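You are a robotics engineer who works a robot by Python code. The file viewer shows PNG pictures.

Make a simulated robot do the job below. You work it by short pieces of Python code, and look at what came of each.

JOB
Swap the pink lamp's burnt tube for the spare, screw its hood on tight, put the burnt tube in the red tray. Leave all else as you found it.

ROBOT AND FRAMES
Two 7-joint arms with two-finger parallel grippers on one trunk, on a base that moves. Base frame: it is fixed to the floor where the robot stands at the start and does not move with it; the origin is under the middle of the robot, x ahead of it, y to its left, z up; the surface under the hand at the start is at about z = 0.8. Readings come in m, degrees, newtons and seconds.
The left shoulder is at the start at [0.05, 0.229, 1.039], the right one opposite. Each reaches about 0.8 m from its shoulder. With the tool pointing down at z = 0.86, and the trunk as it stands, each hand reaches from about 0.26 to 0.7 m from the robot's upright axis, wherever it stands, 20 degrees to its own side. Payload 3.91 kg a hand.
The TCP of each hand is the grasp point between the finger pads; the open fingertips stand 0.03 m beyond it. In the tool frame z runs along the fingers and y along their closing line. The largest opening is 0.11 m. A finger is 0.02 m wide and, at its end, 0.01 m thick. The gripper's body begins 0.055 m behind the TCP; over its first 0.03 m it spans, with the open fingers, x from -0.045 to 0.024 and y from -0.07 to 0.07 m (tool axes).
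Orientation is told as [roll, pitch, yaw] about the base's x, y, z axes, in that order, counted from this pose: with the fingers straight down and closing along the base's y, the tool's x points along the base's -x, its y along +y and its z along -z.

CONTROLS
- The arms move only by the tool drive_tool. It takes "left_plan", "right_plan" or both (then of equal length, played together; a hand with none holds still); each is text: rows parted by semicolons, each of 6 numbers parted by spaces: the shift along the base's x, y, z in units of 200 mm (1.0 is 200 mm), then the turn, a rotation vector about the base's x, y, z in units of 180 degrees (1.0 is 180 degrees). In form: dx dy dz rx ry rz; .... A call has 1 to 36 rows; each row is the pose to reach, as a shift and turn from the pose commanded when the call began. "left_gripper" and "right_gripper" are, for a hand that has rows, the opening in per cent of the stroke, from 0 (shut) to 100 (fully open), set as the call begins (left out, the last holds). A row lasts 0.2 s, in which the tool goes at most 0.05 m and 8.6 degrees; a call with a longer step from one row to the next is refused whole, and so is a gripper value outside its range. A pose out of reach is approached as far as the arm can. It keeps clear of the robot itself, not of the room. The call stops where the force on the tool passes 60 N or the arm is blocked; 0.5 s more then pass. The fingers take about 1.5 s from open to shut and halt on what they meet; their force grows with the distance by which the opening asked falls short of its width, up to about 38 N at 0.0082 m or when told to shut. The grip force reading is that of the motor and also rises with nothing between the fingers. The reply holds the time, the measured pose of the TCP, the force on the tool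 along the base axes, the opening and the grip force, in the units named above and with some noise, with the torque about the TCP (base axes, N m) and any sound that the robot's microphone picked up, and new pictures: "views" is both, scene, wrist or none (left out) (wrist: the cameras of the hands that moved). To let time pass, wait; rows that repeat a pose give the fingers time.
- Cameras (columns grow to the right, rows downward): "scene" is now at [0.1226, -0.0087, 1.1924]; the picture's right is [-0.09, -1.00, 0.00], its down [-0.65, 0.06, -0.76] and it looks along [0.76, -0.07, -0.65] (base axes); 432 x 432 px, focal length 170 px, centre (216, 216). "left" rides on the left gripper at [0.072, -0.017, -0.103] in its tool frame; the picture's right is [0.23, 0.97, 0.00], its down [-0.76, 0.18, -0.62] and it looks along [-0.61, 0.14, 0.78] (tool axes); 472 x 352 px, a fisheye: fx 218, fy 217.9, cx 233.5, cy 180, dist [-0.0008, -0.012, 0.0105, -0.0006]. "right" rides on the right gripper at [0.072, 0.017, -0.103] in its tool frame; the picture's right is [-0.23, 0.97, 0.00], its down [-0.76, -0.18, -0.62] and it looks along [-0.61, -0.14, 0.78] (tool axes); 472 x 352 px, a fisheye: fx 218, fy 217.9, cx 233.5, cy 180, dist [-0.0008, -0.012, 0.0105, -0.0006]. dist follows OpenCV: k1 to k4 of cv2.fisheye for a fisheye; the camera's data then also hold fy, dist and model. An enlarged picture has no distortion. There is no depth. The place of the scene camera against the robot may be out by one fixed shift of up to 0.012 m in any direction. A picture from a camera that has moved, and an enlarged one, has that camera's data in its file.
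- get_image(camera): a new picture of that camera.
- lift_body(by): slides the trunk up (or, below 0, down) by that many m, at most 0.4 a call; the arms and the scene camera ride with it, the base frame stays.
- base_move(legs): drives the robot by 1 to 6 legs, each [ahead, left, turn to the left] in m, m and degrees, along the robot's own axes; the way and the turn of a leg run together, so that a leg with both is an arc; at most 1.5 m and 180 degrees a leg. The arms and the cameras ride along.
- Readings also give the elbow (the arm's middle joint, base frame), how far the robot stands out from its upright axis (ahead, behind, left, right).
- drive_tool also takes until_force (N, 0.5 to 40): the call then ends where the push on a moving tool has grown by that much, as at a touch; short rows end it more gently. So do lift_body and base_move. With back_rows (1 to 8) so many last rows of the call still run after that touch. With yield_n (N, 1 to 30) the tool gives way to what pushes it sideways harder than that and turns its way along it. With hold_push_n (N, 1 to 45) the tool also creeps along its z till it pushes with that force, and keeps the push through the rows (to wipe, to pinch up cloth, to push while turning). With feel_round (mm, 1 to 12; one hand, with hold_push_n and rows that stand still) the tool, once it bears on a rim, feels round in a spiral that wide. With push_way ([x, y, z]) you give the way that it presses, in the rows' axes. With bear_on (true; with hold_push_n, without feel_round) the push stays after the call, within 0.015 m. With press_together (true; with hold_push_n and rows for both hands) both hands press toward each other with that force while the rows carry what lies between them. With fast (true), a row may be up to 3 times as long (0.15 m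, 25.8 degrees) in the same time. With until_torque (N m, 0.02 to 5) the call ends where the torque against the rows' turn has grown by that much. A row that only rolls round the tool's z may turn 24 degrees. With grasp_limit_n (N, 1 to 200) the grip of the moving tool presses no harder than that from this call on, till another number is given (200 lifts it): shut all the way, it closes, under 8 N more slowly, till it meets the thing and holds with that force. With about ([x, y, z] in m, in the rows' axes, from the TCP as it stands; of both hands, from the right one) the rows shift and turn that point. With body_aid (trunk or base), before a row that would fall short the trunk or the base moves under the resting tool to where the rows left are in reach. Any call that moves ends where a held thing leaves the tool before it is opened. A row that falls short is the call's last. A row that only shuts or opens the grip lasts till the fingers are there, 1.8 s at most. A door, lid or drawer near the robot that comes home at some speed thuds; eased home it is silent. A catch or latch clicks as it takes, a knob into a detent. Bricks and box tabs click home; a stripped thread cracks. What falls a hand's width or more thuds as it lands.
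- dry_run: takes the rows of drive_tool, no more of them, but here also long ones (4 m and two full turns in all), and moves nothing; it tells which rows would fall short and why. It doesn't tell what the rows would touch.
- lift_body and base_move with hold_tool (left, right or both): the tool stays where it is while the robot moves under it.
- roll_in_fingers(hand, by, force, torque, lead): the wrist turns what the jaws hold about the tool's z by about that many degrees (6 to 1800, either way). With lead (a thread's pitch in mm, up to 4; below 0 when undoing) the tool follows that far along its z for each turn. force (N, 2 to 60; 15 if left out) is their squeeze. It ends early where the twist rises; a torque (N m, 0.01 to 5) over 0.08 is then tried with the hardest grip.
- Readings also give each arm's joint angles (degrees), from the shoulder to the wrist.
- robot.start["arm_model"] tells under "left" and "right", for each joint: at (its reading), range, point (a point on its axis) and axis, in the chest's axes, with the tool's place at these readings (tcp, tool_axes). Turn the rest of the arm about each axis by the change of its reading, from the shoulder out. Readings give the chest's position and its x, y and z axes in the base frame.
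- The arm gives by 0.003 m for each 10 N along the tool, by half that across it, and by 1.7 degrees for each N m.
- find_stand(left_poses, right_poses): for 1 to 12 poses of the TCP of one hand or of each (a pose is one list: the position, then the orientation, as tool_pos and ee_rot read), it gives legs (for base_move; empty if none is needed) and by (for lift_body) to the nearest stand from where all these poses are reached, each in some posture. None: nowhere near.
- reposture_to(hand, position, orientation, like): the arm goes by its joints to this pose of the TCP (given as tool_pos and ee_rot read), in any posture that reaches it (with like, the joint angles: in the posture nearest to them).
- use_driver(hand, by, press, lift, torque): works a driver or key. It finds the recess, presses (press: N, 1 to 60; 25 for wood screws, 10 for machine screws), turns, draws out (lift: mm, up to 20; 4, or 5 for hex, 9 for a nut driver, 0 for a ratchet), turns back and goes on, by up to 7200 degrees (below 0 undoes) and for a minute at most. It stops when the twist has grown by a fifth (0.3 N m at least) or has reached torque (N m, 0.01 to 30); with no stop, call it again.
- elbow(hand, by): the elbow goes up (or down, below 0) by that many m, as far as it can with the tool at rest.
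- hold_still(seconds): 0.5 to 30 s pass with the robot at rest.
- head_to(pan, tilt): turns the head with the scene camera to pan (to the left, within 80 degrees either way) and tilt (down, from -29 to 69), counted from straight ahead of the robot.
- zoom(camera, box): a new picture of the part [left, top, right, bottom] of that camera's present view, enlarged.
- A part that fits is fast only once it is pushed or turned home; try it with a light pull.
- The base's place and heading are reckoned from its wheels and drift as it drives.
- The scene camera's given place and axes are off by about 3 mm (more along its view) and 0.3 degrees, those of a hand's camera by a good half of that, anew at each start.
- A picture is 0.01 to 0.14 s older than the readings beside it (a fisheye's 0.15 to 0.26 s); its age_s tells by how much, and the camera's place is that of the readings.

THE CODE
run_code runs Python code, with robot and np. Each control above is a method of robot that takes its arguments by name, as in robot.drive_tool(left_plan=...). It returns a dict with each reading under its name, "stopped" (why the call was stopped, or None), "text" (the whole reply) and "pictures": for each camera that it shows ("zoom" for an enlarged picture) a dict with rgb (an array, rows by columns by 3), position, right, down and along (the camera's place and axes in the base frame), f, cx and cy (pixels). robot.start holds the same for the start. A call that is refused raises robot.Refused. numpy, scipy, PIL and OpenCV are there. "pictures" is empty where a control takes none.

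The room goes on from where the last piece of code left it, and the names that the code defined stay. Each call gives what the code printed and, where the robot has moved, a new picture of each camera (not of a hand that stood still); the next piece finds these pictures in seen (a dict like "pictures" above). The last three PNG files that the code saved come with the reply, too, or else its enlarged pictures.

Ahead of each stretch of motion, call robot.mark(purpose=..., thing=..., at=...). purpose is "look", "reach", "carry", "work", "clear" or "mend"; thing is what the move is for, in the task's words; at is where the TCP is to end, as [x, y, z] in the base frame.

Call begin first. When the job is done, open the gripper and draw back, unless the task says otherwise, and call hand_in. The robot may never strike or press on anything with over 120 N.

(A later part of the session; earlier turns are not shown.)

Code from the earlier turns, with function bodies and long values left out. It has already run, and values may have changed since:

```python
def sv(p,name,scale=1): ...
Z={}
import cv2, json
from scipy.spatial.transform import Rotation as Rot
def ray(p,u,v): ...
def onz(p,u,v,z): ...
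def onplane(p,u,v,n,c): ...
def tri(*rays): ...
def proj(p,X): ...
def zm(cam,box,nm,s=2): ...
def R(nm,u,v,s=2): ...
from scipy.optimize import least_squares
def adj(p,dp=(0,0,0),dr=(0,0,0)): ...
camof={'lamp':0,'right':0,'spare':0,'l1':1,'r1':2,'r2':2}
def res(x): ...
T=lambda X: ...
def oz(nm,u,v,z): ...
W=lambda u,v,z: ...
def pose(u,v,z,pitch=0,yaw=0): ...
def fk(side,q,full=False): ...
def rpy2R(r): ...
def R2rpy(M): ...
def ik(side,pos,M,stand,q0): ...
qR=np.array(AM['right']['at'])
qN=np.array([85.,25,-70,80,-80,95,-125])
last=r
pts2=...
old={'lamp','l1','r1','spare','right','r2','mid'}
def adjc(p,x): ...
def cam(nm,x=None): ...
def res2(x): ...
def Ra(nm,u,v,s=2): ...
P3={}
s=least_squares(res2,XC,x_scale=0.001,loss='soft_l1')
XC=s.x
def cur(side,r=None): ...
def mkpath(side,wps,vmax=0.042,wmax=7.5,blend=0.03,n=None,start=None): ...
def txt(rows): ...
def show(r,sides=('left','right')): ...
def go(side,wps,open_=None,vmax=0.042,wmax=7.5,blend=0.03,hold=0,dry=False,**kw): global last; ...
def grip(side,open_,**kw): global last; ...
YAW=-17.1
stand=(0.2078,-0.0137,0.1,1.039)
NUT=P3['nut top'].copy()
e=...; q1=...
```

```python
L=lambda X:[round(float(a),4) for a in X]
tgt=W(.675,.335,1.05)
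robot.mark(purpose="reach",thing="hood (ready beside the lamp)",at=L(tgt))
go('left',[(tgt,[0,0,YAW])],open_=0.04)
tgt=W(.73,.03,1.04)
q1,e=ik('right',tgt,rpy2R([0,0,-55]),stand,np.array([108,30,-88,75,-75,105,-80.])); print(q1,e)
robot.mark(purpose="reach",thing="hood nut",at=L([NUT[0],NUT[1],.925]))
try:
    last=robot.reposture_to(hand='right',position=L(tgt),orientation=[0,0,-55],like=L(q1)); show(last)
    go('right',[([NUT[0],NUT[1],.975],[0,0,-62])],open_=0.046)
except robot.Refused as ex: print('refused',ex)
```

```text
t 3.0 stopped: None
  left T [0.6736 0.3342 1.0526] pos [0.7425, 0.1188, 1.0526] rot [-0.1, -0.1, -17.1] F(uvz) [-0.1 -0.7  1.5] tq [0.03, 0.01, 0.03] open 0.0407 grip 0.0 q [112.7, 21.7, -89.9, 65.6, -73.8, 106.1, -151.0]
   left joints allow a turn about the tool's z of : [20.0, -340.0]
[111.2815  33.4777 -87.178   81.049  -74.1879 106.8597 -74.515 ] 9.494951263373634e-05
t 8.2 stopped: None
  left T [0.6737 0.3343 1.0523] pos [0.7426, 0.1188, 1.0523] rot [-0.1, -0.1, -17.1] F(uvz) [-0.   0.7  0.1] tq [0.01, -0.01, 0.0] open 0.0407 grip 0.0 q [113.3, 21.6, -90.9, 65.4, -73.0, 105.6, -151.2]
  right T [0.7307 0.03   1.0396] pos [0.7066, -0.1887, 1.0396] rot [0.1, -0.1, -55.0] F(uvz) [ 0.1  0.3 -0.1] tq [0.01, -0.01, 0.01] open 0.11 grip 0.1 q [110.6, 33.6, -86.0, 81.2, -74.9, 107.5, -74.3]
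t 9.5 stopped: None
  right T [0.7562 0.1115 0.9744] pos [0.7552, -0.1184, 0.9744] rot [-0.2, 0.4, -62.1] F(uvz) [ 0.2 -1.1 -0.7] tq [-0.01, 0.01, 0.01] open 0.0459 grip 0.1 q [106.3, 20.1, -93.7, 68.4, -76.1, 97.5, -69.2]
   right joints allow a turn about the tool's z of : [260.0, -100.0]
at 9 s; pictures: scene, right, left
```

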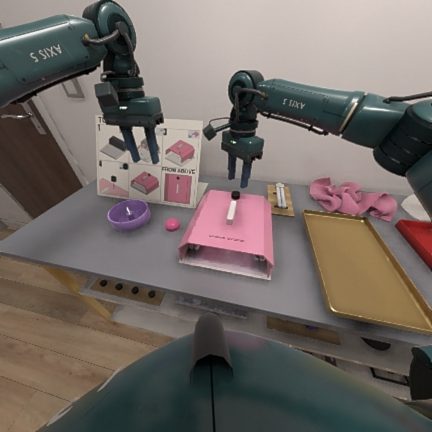

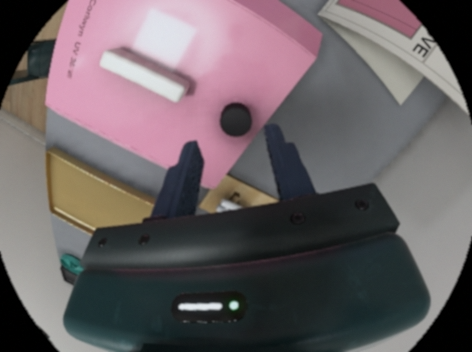

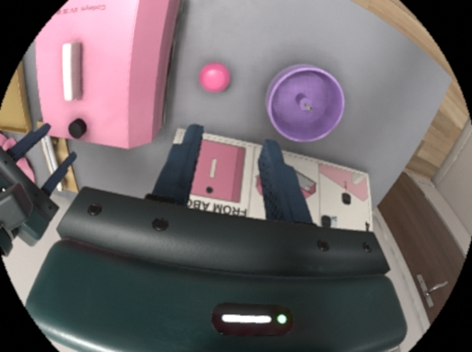

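```python
zm('scene',[200,140,280,220],'s5');zm('left',[25,100,115,190],'l7');zm('right',[175,70,295,190],'r6')
camof.update(s5=0,l7=1,r6=2)
pR,MR=cur('right')
for nm in ('s5','l7','r6'):
    print(nm,'nut',proj(cam(nm),NUT)*2,'tips',[np.round(proj(cam(nm),pR+MR@np.array([0,sg*0.023,0.03]))*2) for sg in(-1,1)])
```

```text
s5 nut [386.1985 574.8879] tips [array([452., 497.]), array([346., 426.])]
l7 nut [637.9842 448.2752] tips [array([407., 429.]), array([624., 587.])]
r6 nut [454.9061 449.6548] tips [array([228., 647.]), array([681., 553.])]
at 9 s; pictures: s5.png, l7.png, r6.png
```

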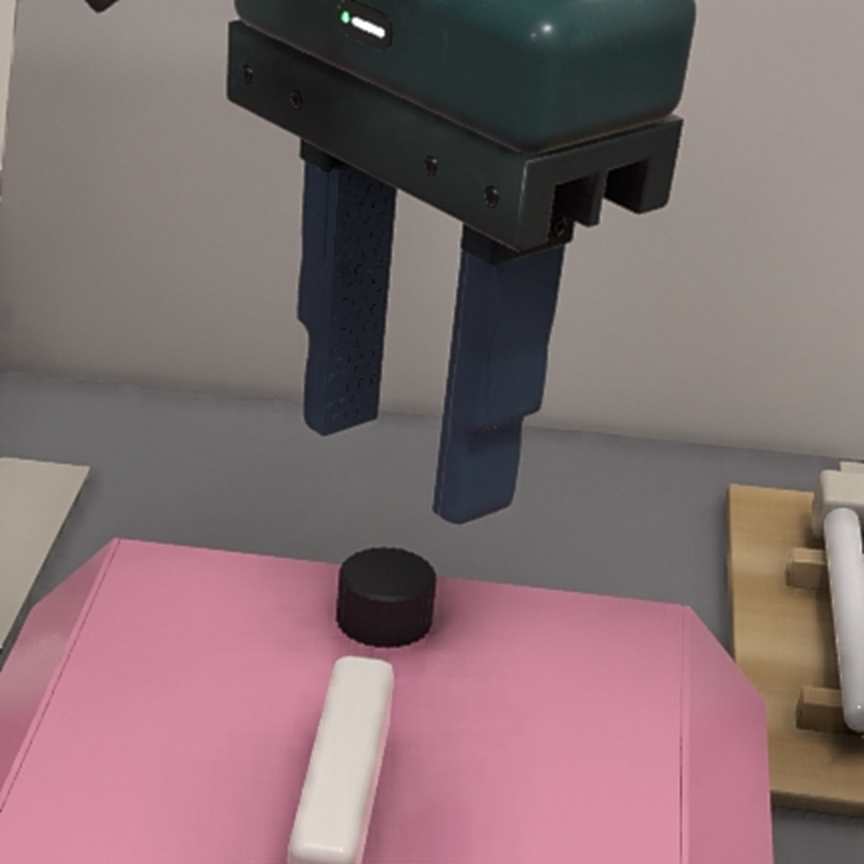

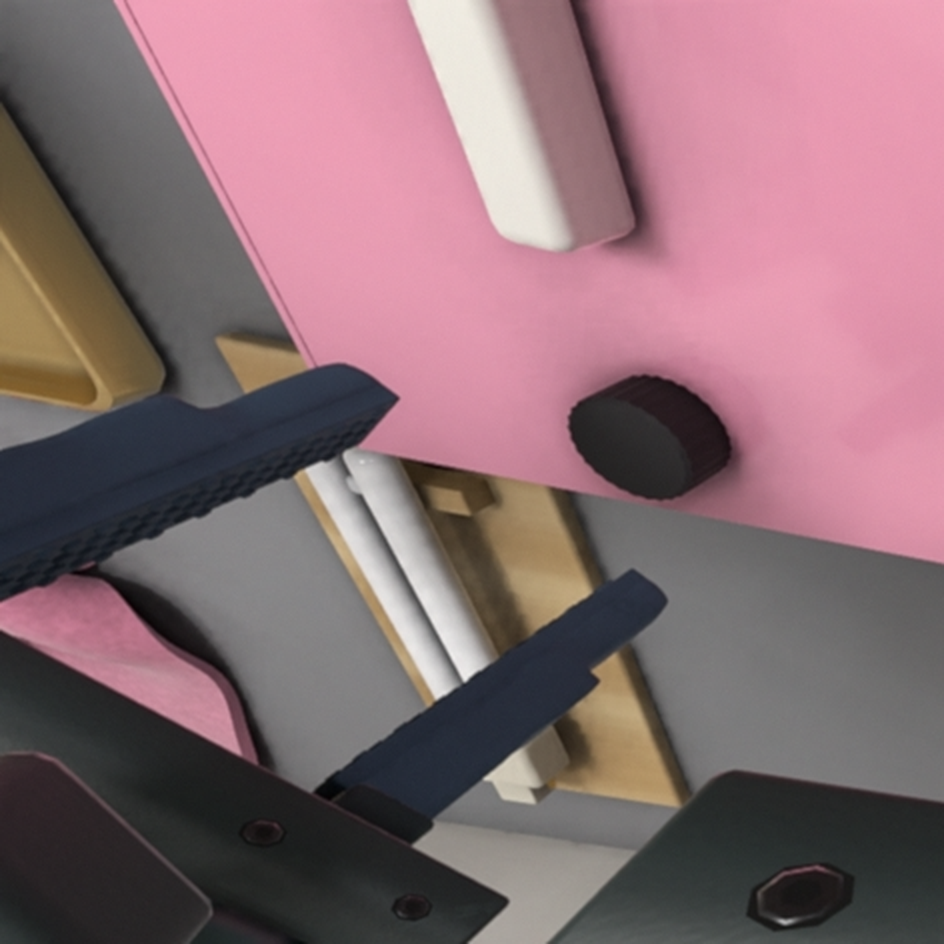

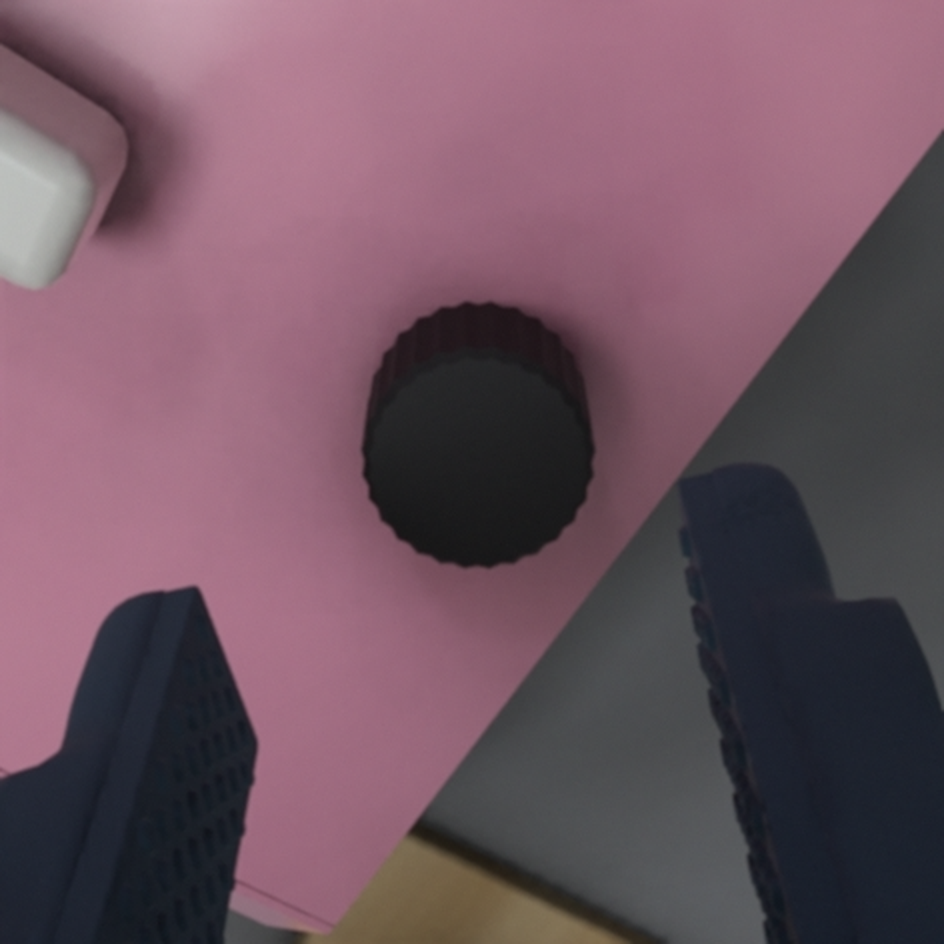

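```python
for nm in ('s5','l7','r6'):
    print(nm,Z[nm]['f'],[(sx,sg,np.round(proj(cam(nm),pR+MR@np.array([sx*.01,sg*0.023,0.03]))*2)) for sg in(-1,1) for sx in (1,-1)])
pts2['nut top']+= [('s5',387,574),('l7',630,446),('r6',478,456)]
pts2['hood BR top']+=[('s5',690,606),('r6',333,934)]
pts2['hood BL top']+=[('s5',115,538)]
pts2['hood BR sh']+=[('s5',765,704)]
pts2['board FR']+=[('l7',215,337)]
pts2['board BL']+=[('s5',728,485),('l7',678,806)]
pts2['key B']+=[('l7',517,800)]
KN=[('s5',323,434,1,1),('s5',378,418,-1,1),('s5',434,507,1,-1),('r6',196,586,1,-1),('r6',258,742,-1,-1),('r6',678,482,1,1),('l7',398,398,1,-1),('l7',362,443,-1,-1),('l7',633,570,1,1)]
KN=[k+(pR,MR,0.0459) for k in KN]
def res3(x):
    out=list(res2(x[:21]))
    for nm,u,v,sx,sg,p,M,op in KN:
        o,d=ray(cam(nm,x),u/2,v/2); X=p+M@np.array([sx*(.01+x[21]),sg*(op/2+x[22]),.03+x[23]])
        out+=list(np.cross(X-o,d)/0.0003)
    return np.r_[out,x[21:]/0.0007]
s=least_squares(res3,np.r_[XC[:21],0,0,0],x_scale=0.001,loss='soft_l1'); XC=s.x; print(XC[:18].reshape(3,6),XC[18:],s.cost)
print(np.round(np.linalg.norm(s.fun[-3-3*len(KN):-3].reshape(-1,3),axis=1)*.3,2))
for k,l in pts2.items():
    x,e=tri(*[Ra(*a) for a in l]); P3[k]=x; print(k,x,T(x),np.round(np.array(e)*1000,1))
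```

```text
s5 917.4 [(1, -1, array([422., 508.])), (-1, -1, array([481., 487.])), (1, 1, array([317., 435.])), (-1, 1, array([374., 416.]))]
l7 502.7 [(1, -1, array([429., 405.])), (-1, -1, array([385., 453.])), (1, 1, array([647., 568.])), (-1, 1, array([602., 606.]))]
r6 759.7 [(1, -1, array([195., 559.])), (-1, -1, array([259., 728.])), (1, 1, array([666., 457.])), (-1, 1, array([695., 641.]))]
[[-0.0023  0.0043 -0.0135 -0.0039 -0.0071  0.0015]
 [ 0.0019  0.0008  0.0017  0.0038  0.0039 -0.001 ]
 [-0.0005 -0.0012 -0.003   0.001   0.0029  0.0025]] [-0.002  -0.0001 -0.0006 -0.0006  0.001   0.    ] 66.9780753254561
[0.46 0.75 0.3  0.05 0.28 0.25 0.73 0.08 0.25]
base FL top [0.5912 0.0607 0.806 ] [0.5464 0.2337 0.806 ] [0.6 0.6 0.2 0.8]
base FR top [ 0.5207 -0.1691  0.8046] [ 0.5474 -0.0066  0.8046] [0.7 0.7 0.2 0.6]
hood FL top [0.5854 0.0269 0.8906] [0.5509 0.1998 0.8906] [0.5 0.8 1.3 0.5 0.9]
hood FR top [ 0.5346 -0.139   0.8894] [0.5518 0.0263 0.8894] [0.8 0.7 0.3 0.5]
hood FL sh [0.5939 0.0547 0.8609] [0.5507 0.2288 0.8609] [0.2 0.1 0.3 0.2]
hood FR sh [ 0.5261 -0.1661  0.8598] [ 0.5517 -0.0022  0.8598] [0.6 0.5 0.7 0.4]
hood BR top [ 0.7577 -0.2087  0.8888] [0.7855 0.026  0.8888] [0.3 0.3 0.3 0.2 0.2 0.8]
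hood BR sh [ 0.7374 -0.2296  0.8672] [0.7723 0.0001 0.8672] [0.3 0.4 1.1 0.8]
hood BL top [ 0.81   -0.0405  0.8897] [0.7854 0.2022 0.8897] [0.2 0.4 0.6]
hood BL sh [ 0.8162 -0.0125  0.8624] [0.783  0.2308 0.8624] [1. 1.]
board FR [ 0.7459 -0.3316  0.8037] [ 0.8107 -0.0948  0.8037] [1.1 0.7 0.9 0.7 1.6 1.9]
board BL [ 0.9588 -0.3014  0.8066] [ 1.0051 -0.0026  0.8066] [0.4 0.3 2.1 0.2 2. ]
nut top [ 0.7562 -0.1163  0.9066] [0.7566 0.1139 0.9066] [0.1 0.6 0.1 1.7 0.2 0.8 1.1]
handle F top [ 0.6331 -0.0788  0.9125] [0.6279 0.113  0.9125] [0.3 0.6 1.2 0.1 1.8]
handle B top [ 0.7084 -0.1015  0.9121] [0.7065 0.1138 0.9121] [1.  0.4 0.4 1.4 0.7]
cap BL [ 0.9248 -0.3213  0.8312] [ 0.9785 -0.0318  0.8312] [0.5 0.7 1.1]
cap BR [ 0.9142 -0.3517  0.8328] [ 0.9774 -0.0639  0.8328] [0.1 0.6 0.5]
cap FL [ 0.9039 -0.3144  0.8306] [ 0.9565 -0.0314  0.8306] [0.5 0.3 0.5]
cap FR [ 0.8952 -0.3462  0.8313] [ 0.9577 -0.0643  0.8313] [0.1 0.1 0.1]
key B [ 0.9323 -0.3409  0.8303] [ 0.9915 -0.0482  0.8303] [0.7 0.3 0.8 1.2]
at 9 s; pictures: none, as the robot has not moved
```

```python
def localray(nm,u,v,kn):
    # shift the camera so the seen fingertip corners match the read pose
    ds=[]
    for n,a,b,sx,sg,p,M,op in kn:
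        if n!=nm: continue
        o,d=Ra(nm,a,b); X=p+M@np.array([sx*.0094,sg*(op/2+.0005),.03]); w=X-o; ds.append(w-(w@d)*d)
    o,d=Ra(nm,u,v); return o+np.mean(ds,0),d
x,e=tri(*[localray(*a,KN) for a in [('s5',387,574),('l7',630,446),('r6',478,456)]]); print(x,T(x),e); NUT=x
x,e=tri(*[localray(*a,KN) for a in [('s5',690,606),('r6',333,934)]]); print(x,T(x),e)
p=cam('r6'); dep=(NUT-p['position'])@p['along']; print('nut dia',232/2/p['f']*dep)
p=cam('s5'); dep=(NUT-p['position'])@p['along']; print('nut dia',100/2/p['f']*dep)
o,d=localray('s5',385,645,KN); h=d[:2]/np.linalg.norm(d[:2]); t=((NUT[:2]-h*.014-o[:2])@h)/(d[:2]@h); print('nut bottom',o+t*d)
o,d=localray('s5',385,600,KN); h=d[:2]/np.linalg.norm(d[:2]); t=((NUT[:2]-h*.014-o[:2])@h)/(d[:2]@h); print('nut top front',o+t*d)
```

```text
[ 0.7567 -0.1166  0.9066] [0.7572 0.1137 0.9066] [8.064907061792498e-05, 0.000768270360941508, 0.0007136903328513021]
[ 0.7581 -0.2093  0.8889] [0.7861 0.0256 0.8889] [0.00019064668764891564, 0.00019064668764907477]
nut dia 0.027638592935063325
nut dia 0.02872598021305492
nut bottom [ 0.7428 -0.1146  0.8917]
nut top front [ 0.7431 -0.1136  0.9071]
at 9 s; pictures: none, as the robot has not moved
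```

```python
REF0=zm('scene',[172,180,280,288],'ref0')
robot.mark(purpose="reach",thing="hood nut",at=L([NUT[0],NUT[1],.9235]))
go('right',[([NUT[0],NUT[1],.9235],[0,0,-62])],vmax=0.018)
zm('scene',[205,165,265,225],'s6');zm('left',[35,90,115,170],'l8');zm('right',[175,80,295,200],'r7')
camof.update(s6=0,l8=1,r7=2,ref0=0)
```

```text
t 10.9 stopped: None
  right T [0.756  0.1133 0.9242] pos [0.7555, -0.1166, 0.9242] rot [-0.1, -0.4, -61.9] F(uvz) [ 0.2 -0.  -1.2] tq [0.0, 0.02, 0.02] open 0.0459 grip 0.0 q [101.9, 20.9, -95.5, 71.5, -79.4, 92.5, -67.6]
   right joints allow a turn about the tool's z of : [240.0, -100.0]
at 11 s; pictures: scene, right, s6.png, l8.png, r7.png
```

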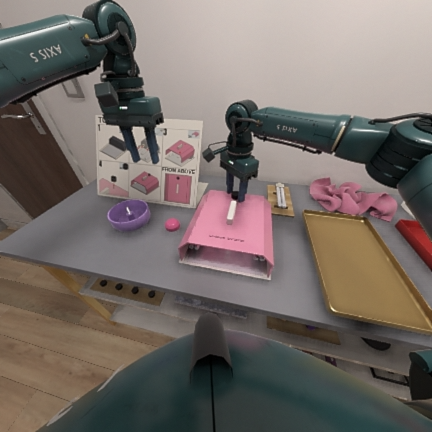

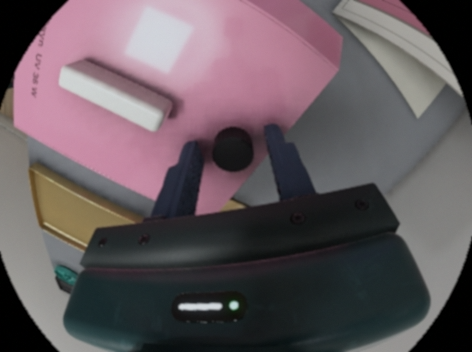

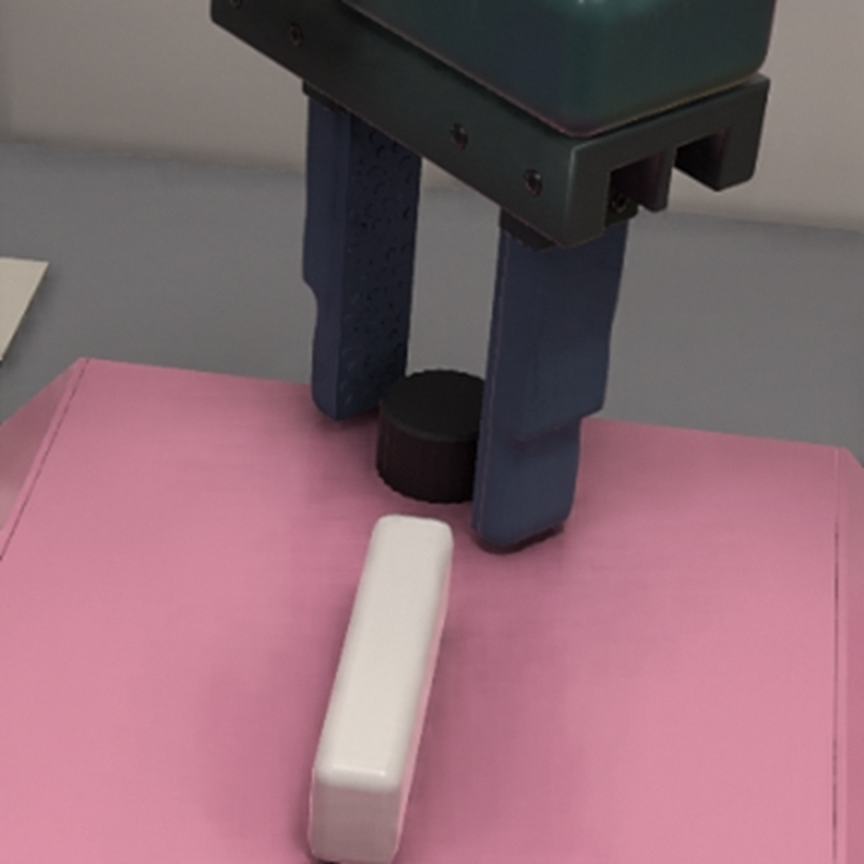

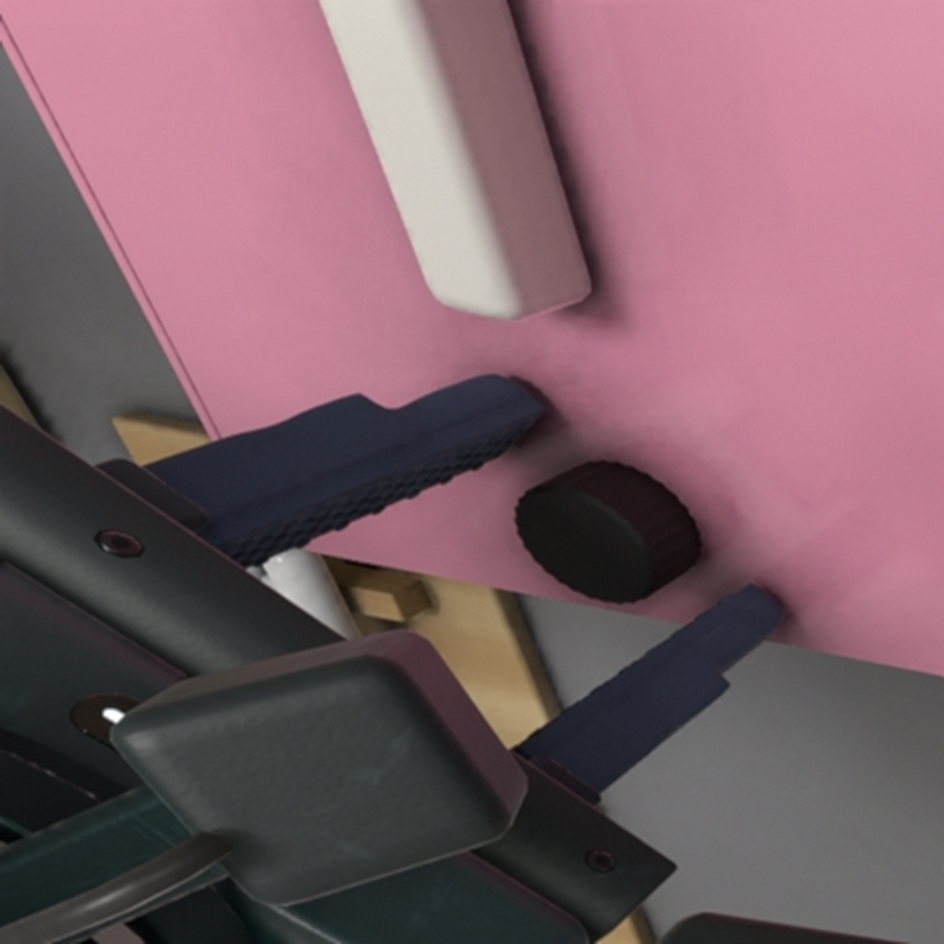

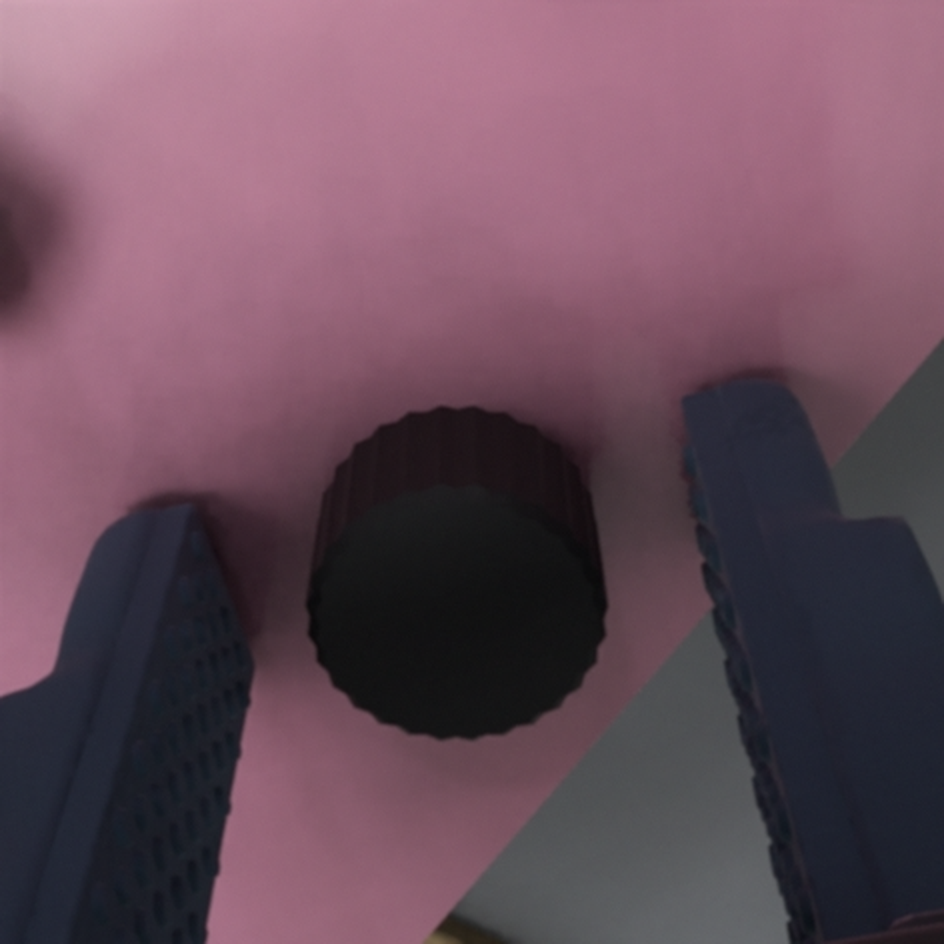

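```python
pR,MR=cur('right')
KN2=[k+(pR,MR,0.0459) for k in [('s6',336,420,1,1),('s6',473,530,1,-1),('r7',193,504,1,-1),('r7',253,668,-1,-1),('r7',682,399,1,1),('l8',543,406,1,-1),('l8',503,454,-1,-1),('l8',752,584,1,1)]]
x,e=tri(*[localray(*a,KN2) for a in [('s6',440,403),('l8',582,543),('r7',457,612)]]); print(x,T(x),e,'in tool',MR.T@(x-pR))
x,e=tri(localray('r7',457,612,KN2),localray('s6',440,403,KN2)); print(x,e,MR.T@(x-pR))
```

```text
[ 0.7553 -0.1163  0.9091] [0.7557 0.1136 0.9091] [0.00011402859810639912, 0.0005372519376864981, 0.0006215970760230166] in tool [ 0.0005 -0.      0.0151]
[ 0.7557 -0.1163  0.9086] [0.0002575954625343321, 0.000257595462534308] [0.0003 0.0004 0.0156]
at 11 s; pictures: none, as the robot has not moved
```

```python
NUTPOSE=(pR.copy(),MR.copy())
robot.mark(purpose="work",thing="hood nut",at=L([pR[0],pR[1],pR[2]+.008]))
last=robot.roll_in_fingers(hand='right',by=-360,force=25,torque=0.5,lead=-1.5); print(last['text'])
zm('scene',[172,180,280,288],'s7');zm('left',[35,90,115,170],'l9');zm('right',[175,80,295,200],'r8')
camof.update(s7=0,l9=1,r8=2)
```

```text
time: 29.0
left_tool_pos: [0.7427, 0.1187, 1.0522]
left_ee_rot: [-0.1, -0.1, -17.1]
left_ft_force: [-0.5, -0.1, 0.9]
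left_mean force: [0.4, -0.4, -0.14]
left_ft_torque: [0.01, 0.02, -0.02]
left_opening: 0.0407
left_grip_force: 0.2
left_joint angles: [113.3, 21.7, -90.9, 65.5, -73.1, 105.6, -151.2]
left_elbow: [0.5322, 0.3131, 1.1571]
right_tool_pos: [0.7563, -0.1172, 0.9291]
right_ee_rot: [0.7, -0.6, -61.9]
right_ft_force: [1.6, 0.1, 0.8]
right_mean force: [0.0, -0.17, -2.03]
right_ft_torque: [0.03, 0.02, 0.02]
right_opening: 0.0423
right_grip_force: 0.1
right_joint angles: [97.5, 21.4, -87.2, 72.2, -85.9, 97.0, -66.8]
right_elbow: [0.5532, -0.3344, 1.078]
trunk travel left (down, up): [-0.259, 0.244]
robot x, y, heading: [0.2072, -0.0127, -0.1]
stands out: [0.608, 0.295, 0.388, 0.388]
chest position: [0.208, -0.0137, 1.0384]
chest axes: [[1.0, 0.002, -0.0001], [-0.002, 1.0, 0.0], [0.0001, 0.0, 1.0]]
head pan, tilt: [-5.3, 40.6]
fingers rolled: -360.0
strokes: 3
at 29 s; pictures: scene, right, s7.png, l9.png, r8.png
```

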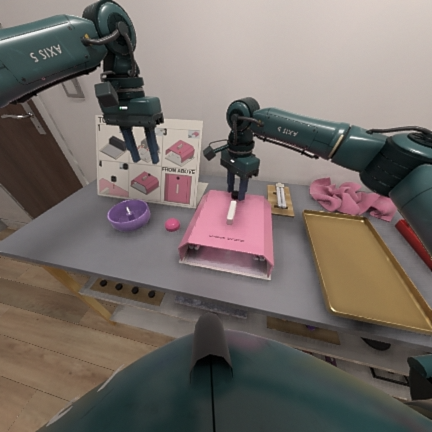

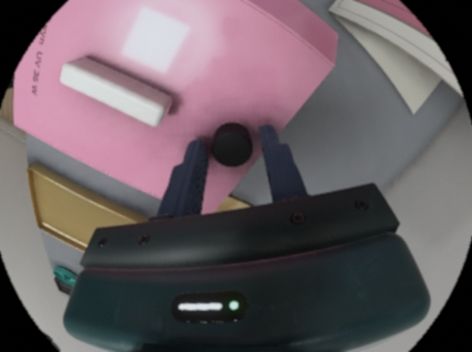

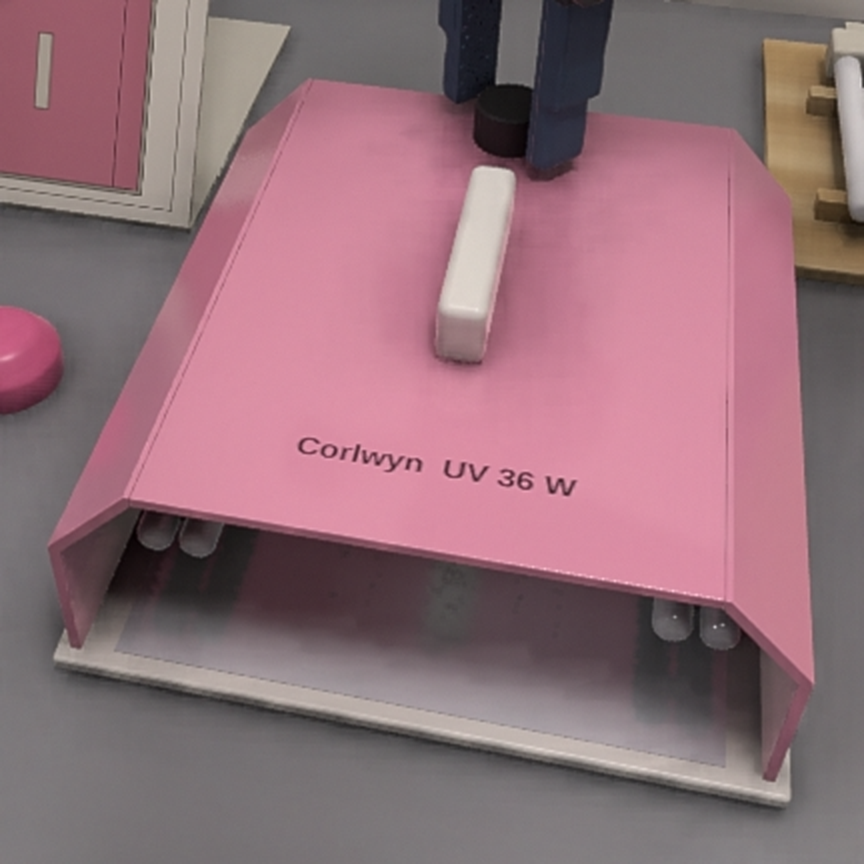

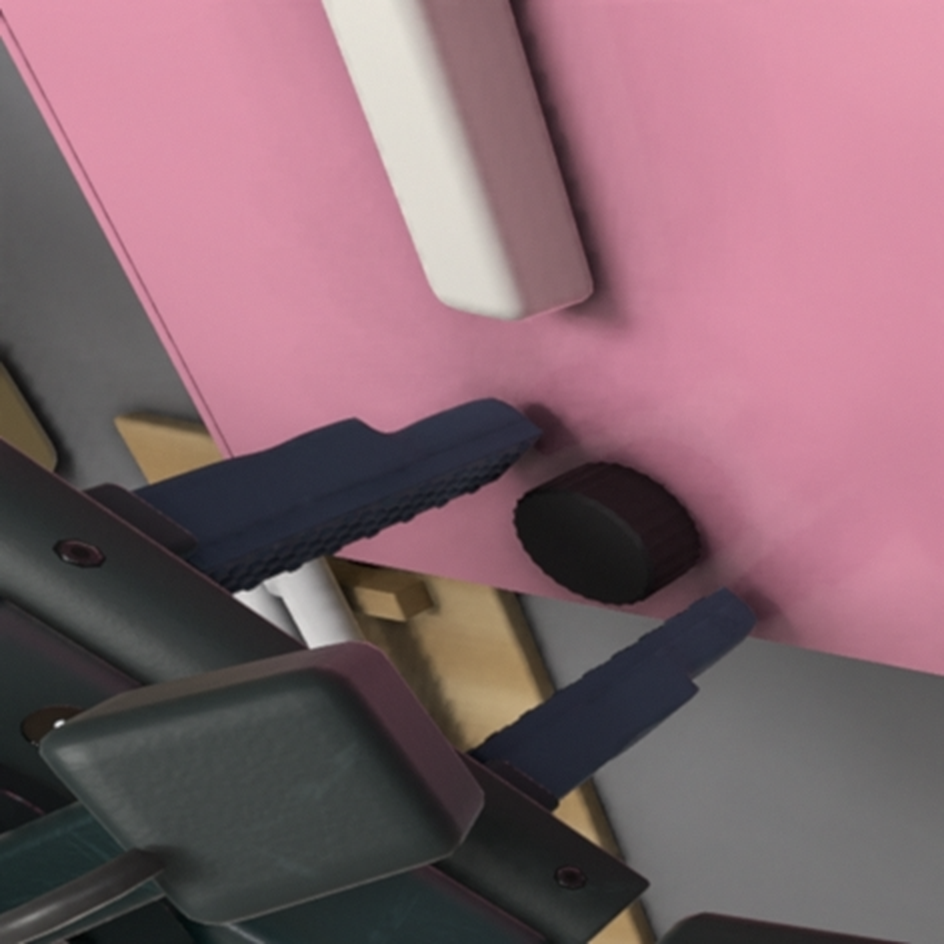

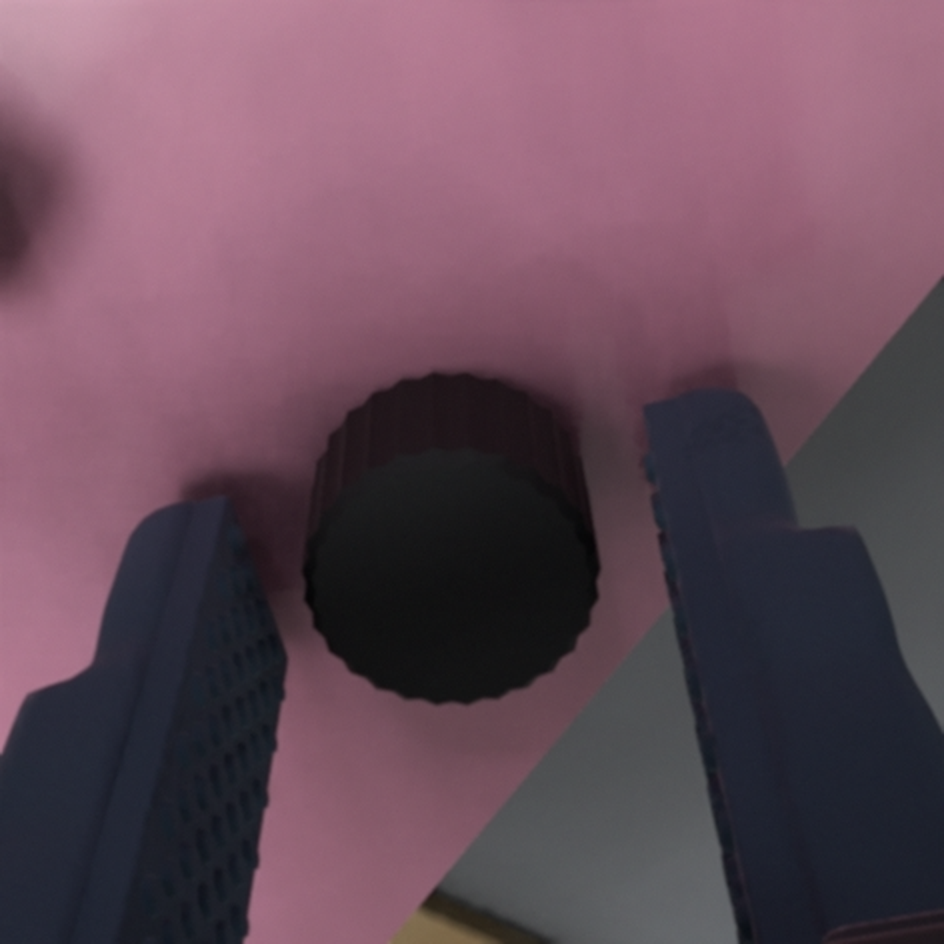

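```python
def gray(p): return cv2.cvtColor(np.asarray(p['rgb']).astype(np.uint8),cv2.COLOR_RGB2GRAY).astype(np.float32)
def shift(a,b,box,m=12):
    x0,y0,x1,y1=[int(v/2) for v in box]; A=gray(a);B=gray(b)
    t=A[y0:y1,x0:x1]; ya,xa=max(0,y0-m),max(0,x0-m); S=B[ya:y1+m,xa:x1+m]
    c=cv2.matchTemplate(S,t,cv2.TM_CCOEFF_NORMED); j,i=np.unravel_index(c.argmax(),c.shape)
    def sub(v,k): return 0 if k in(0,len(v)-1) else .5*(v[k-1]-v[k+1])/(v[k-1]-2*v[k]+v[k+1])
    return np.array([2*(xa+i+sub(c[j],i)-x0),2*(ya+j+sub(c[:,i],j)-y0),c.max()])
print('scene nut',shift(Z['ref0'],Z['s7'],[466,115,520,165]),'handle',shift(Z['ref0'],Z['s7'],[425,280,500,370]),'board',shift(Z['ref0'],Z['s7'],[750,30,830,120]),'base',shift(Z['ref0'],Z['s7'],[740,740,820,820]))
print('left nut',shift(Z['l8'],Z['l9'],[560,450,710,590]),'handle',shift(Z['l8'],Z['l9'],[410,240,610,335]))
for nm in('s7','l9'): print((proj(cam(nm),NUT+[0,0,.001])-proj(cam(nm),NUT))*2)
```

```text
scene nut [-0.1912 -1.3185  0.9542] handle [0.0214 0.2712 0.9967] board [ 0.0716 -0.0102  0.9962] base [0.0086 0.2525 0.9953]
left nut [-0.3543  0.9925  0.9933] handle [1.9711 0.068  0.9986]
[ 0.1828 -2.1805]
[-3.1851  1.7734]
at 29 s; pictures: none, as the robot has not moved
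```

```python
robot.mark(purpose="work",thing="hood nut",at=[0.7557,-0.1165,0.93])
go('right',[([0.7557,-0.1165,.9245],[0.2,-0.2,-62])])
last=robot.roll_in_fingers(hand='right',by=-720,force=25,lead=-0.8); show(last,['right'])
zm('scene',[172,180,280,288],'s7');zm('right',[175,80,295,200],'r8')
print('scene nut',shift(Z['ref0'],Z['s7'],[466,115,520,165]),'handle',shift(Z['ref0'],Z['s7'],[425,280,500,370]),'board',shift(Z['ref0'],Z['s7'],[750,30,830,120]))
```

```text
t 29.6 stopped: None
  right T [0.7551 0.1117 0.9232] pos [0.7542, -0.1179, 0.9232] rot [0.3, -0.3, -61.9] F(uvz) [ 0.2 -0.  -0.6] tq [-0.02, 0.0, 0.03] open 0.0423 grip 0.1 q [96.9, 21.5, -87.3, 72.3, -85.8, 96.8, -66.7]
   right joints allow a turn about the tool's z of : [240.0, -100.0]
t 58.7 stopped: None
  right T [0.7575 0.1131 0.9258] pos [0.7569, -0.1173, 0.9258] rot [1.1, 0.2, -62.3] F(uvz) [ 0.9 -0.2 -0.3] tq [-0.06, 0.01, 0.03] open 0.0424 grip 0.0 q [93.6, 21.6, -81.2, 72.6, -90.2, 99.6, -66.5]
   left_mean force : [-0.2, -0.15, -0.12]
   right_mean force : [-0.4, 0.16, -1.83]
   fingers rolled : -720.0
   strokes : 5
scene nut [ 0.626  -4.8956  0.8901] handle [0.0314 0.2799 0.9958] board [0.0298 0.0472 0.9963]
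at 59 s; pictures: scene, right, s7.png, r8.png
```

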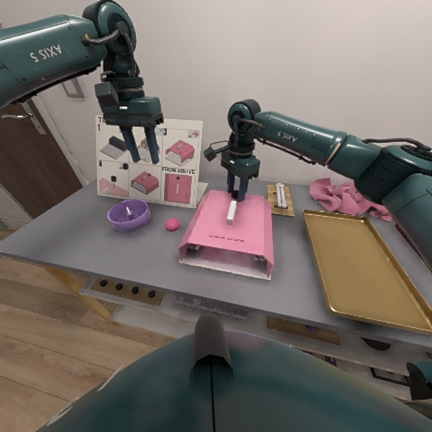

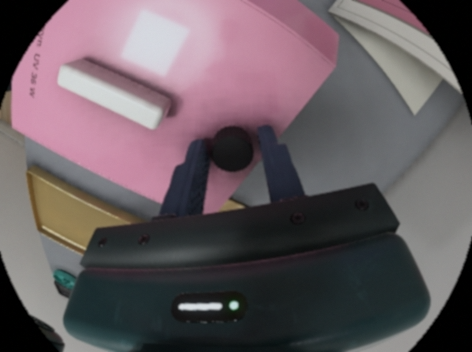

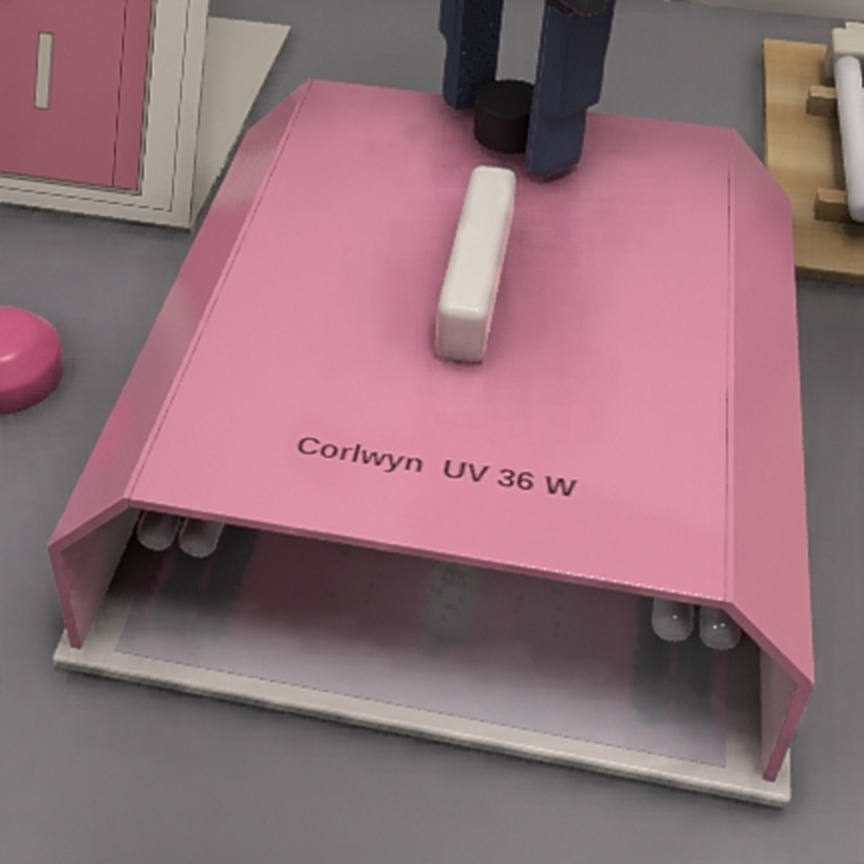

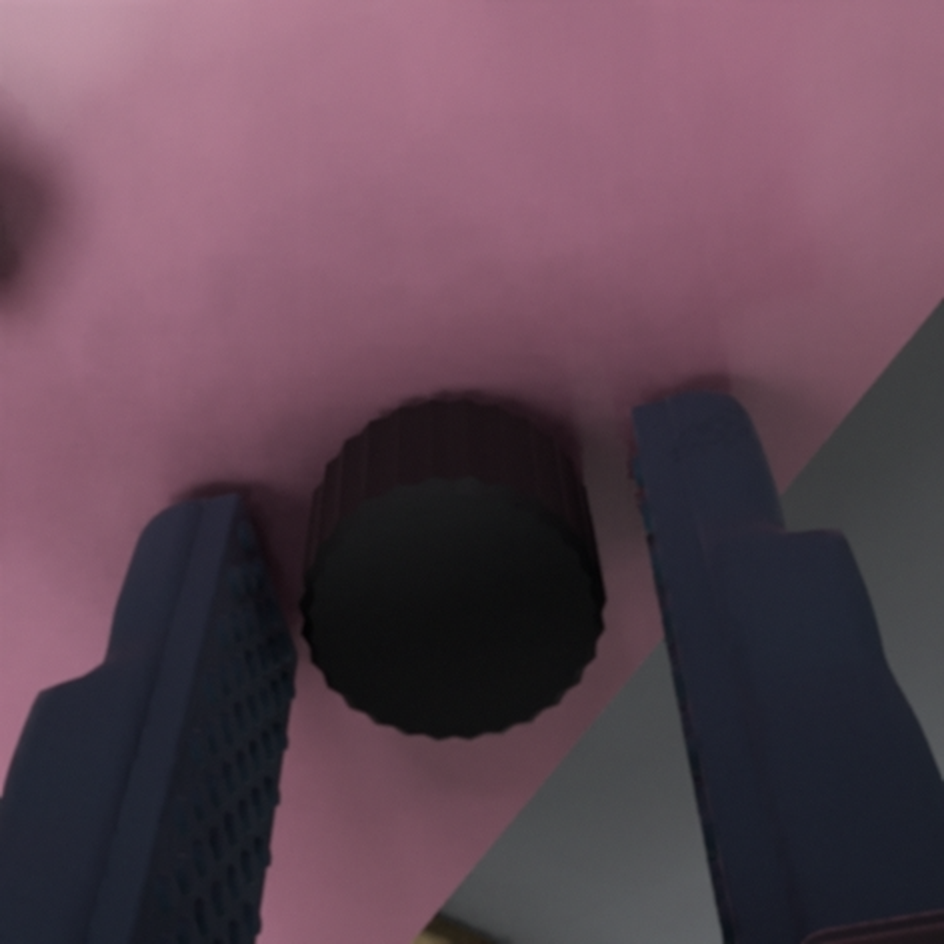

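```python
last=robot.roll_in_fingers(hand='right',by=-1440,force=25,lead=-0.8); show(last,['right']); print(last['text'][-300:])
zm('scene',[172,180,280,288],'s7');zm('left',[35,90,115,170],'l9');zm('right',[175,80,295,200],'r8')
print('scene nut',shift(Z['ref0'],Z['s7'],[466,115,520,165]),'handle',shift(Z['ref0'],Z['s7'],[425,280,500,370]),'board',shift(Z['ref0'],Z['s7'],[750,30,830,120]))
```

```text
t 76.5 stopped: it has come off its thread and is still held
  right T [0.7578 0.1134 0.9316] pos [0.7572, -0.1171, 0.9316] rot [0.6, -0.9, 17.8] F(uvz) [-0.3  0.1  0.5] tq [0.0, 0.0, 0.01] open 0.0274 grip 22.1 q [93.6, 21.4, -80.1, 72.1, -90.2, 100.6, -146.8]
   fingers rolled : -440.0
   strokes : 3
eading: [0.2072, -0.0127, -0.1]
stands out: [0.595, 0.295, 0.388, 0.392]
chest position: [0.2079, -0.0137, 1.0383]
chest axes: [[1.0, 0.002, 0.0], [-0.002, 1.0, 0.0], [0.0, 0.0, 1.0]]
head pan, tilt: [-5.3, 40.6]
fingers rolled: -440.0
strokes: 3
stopped: it has come off its thread and is still held
scene nut [-24.       2.4435   0.753 ] handle [ 0.0285 -0.042   0.9972] board [ 0.0783 -0.0665  0.9961]
at 77 s; pictures: scene, right, s7.png, l9.png, r8.png
```

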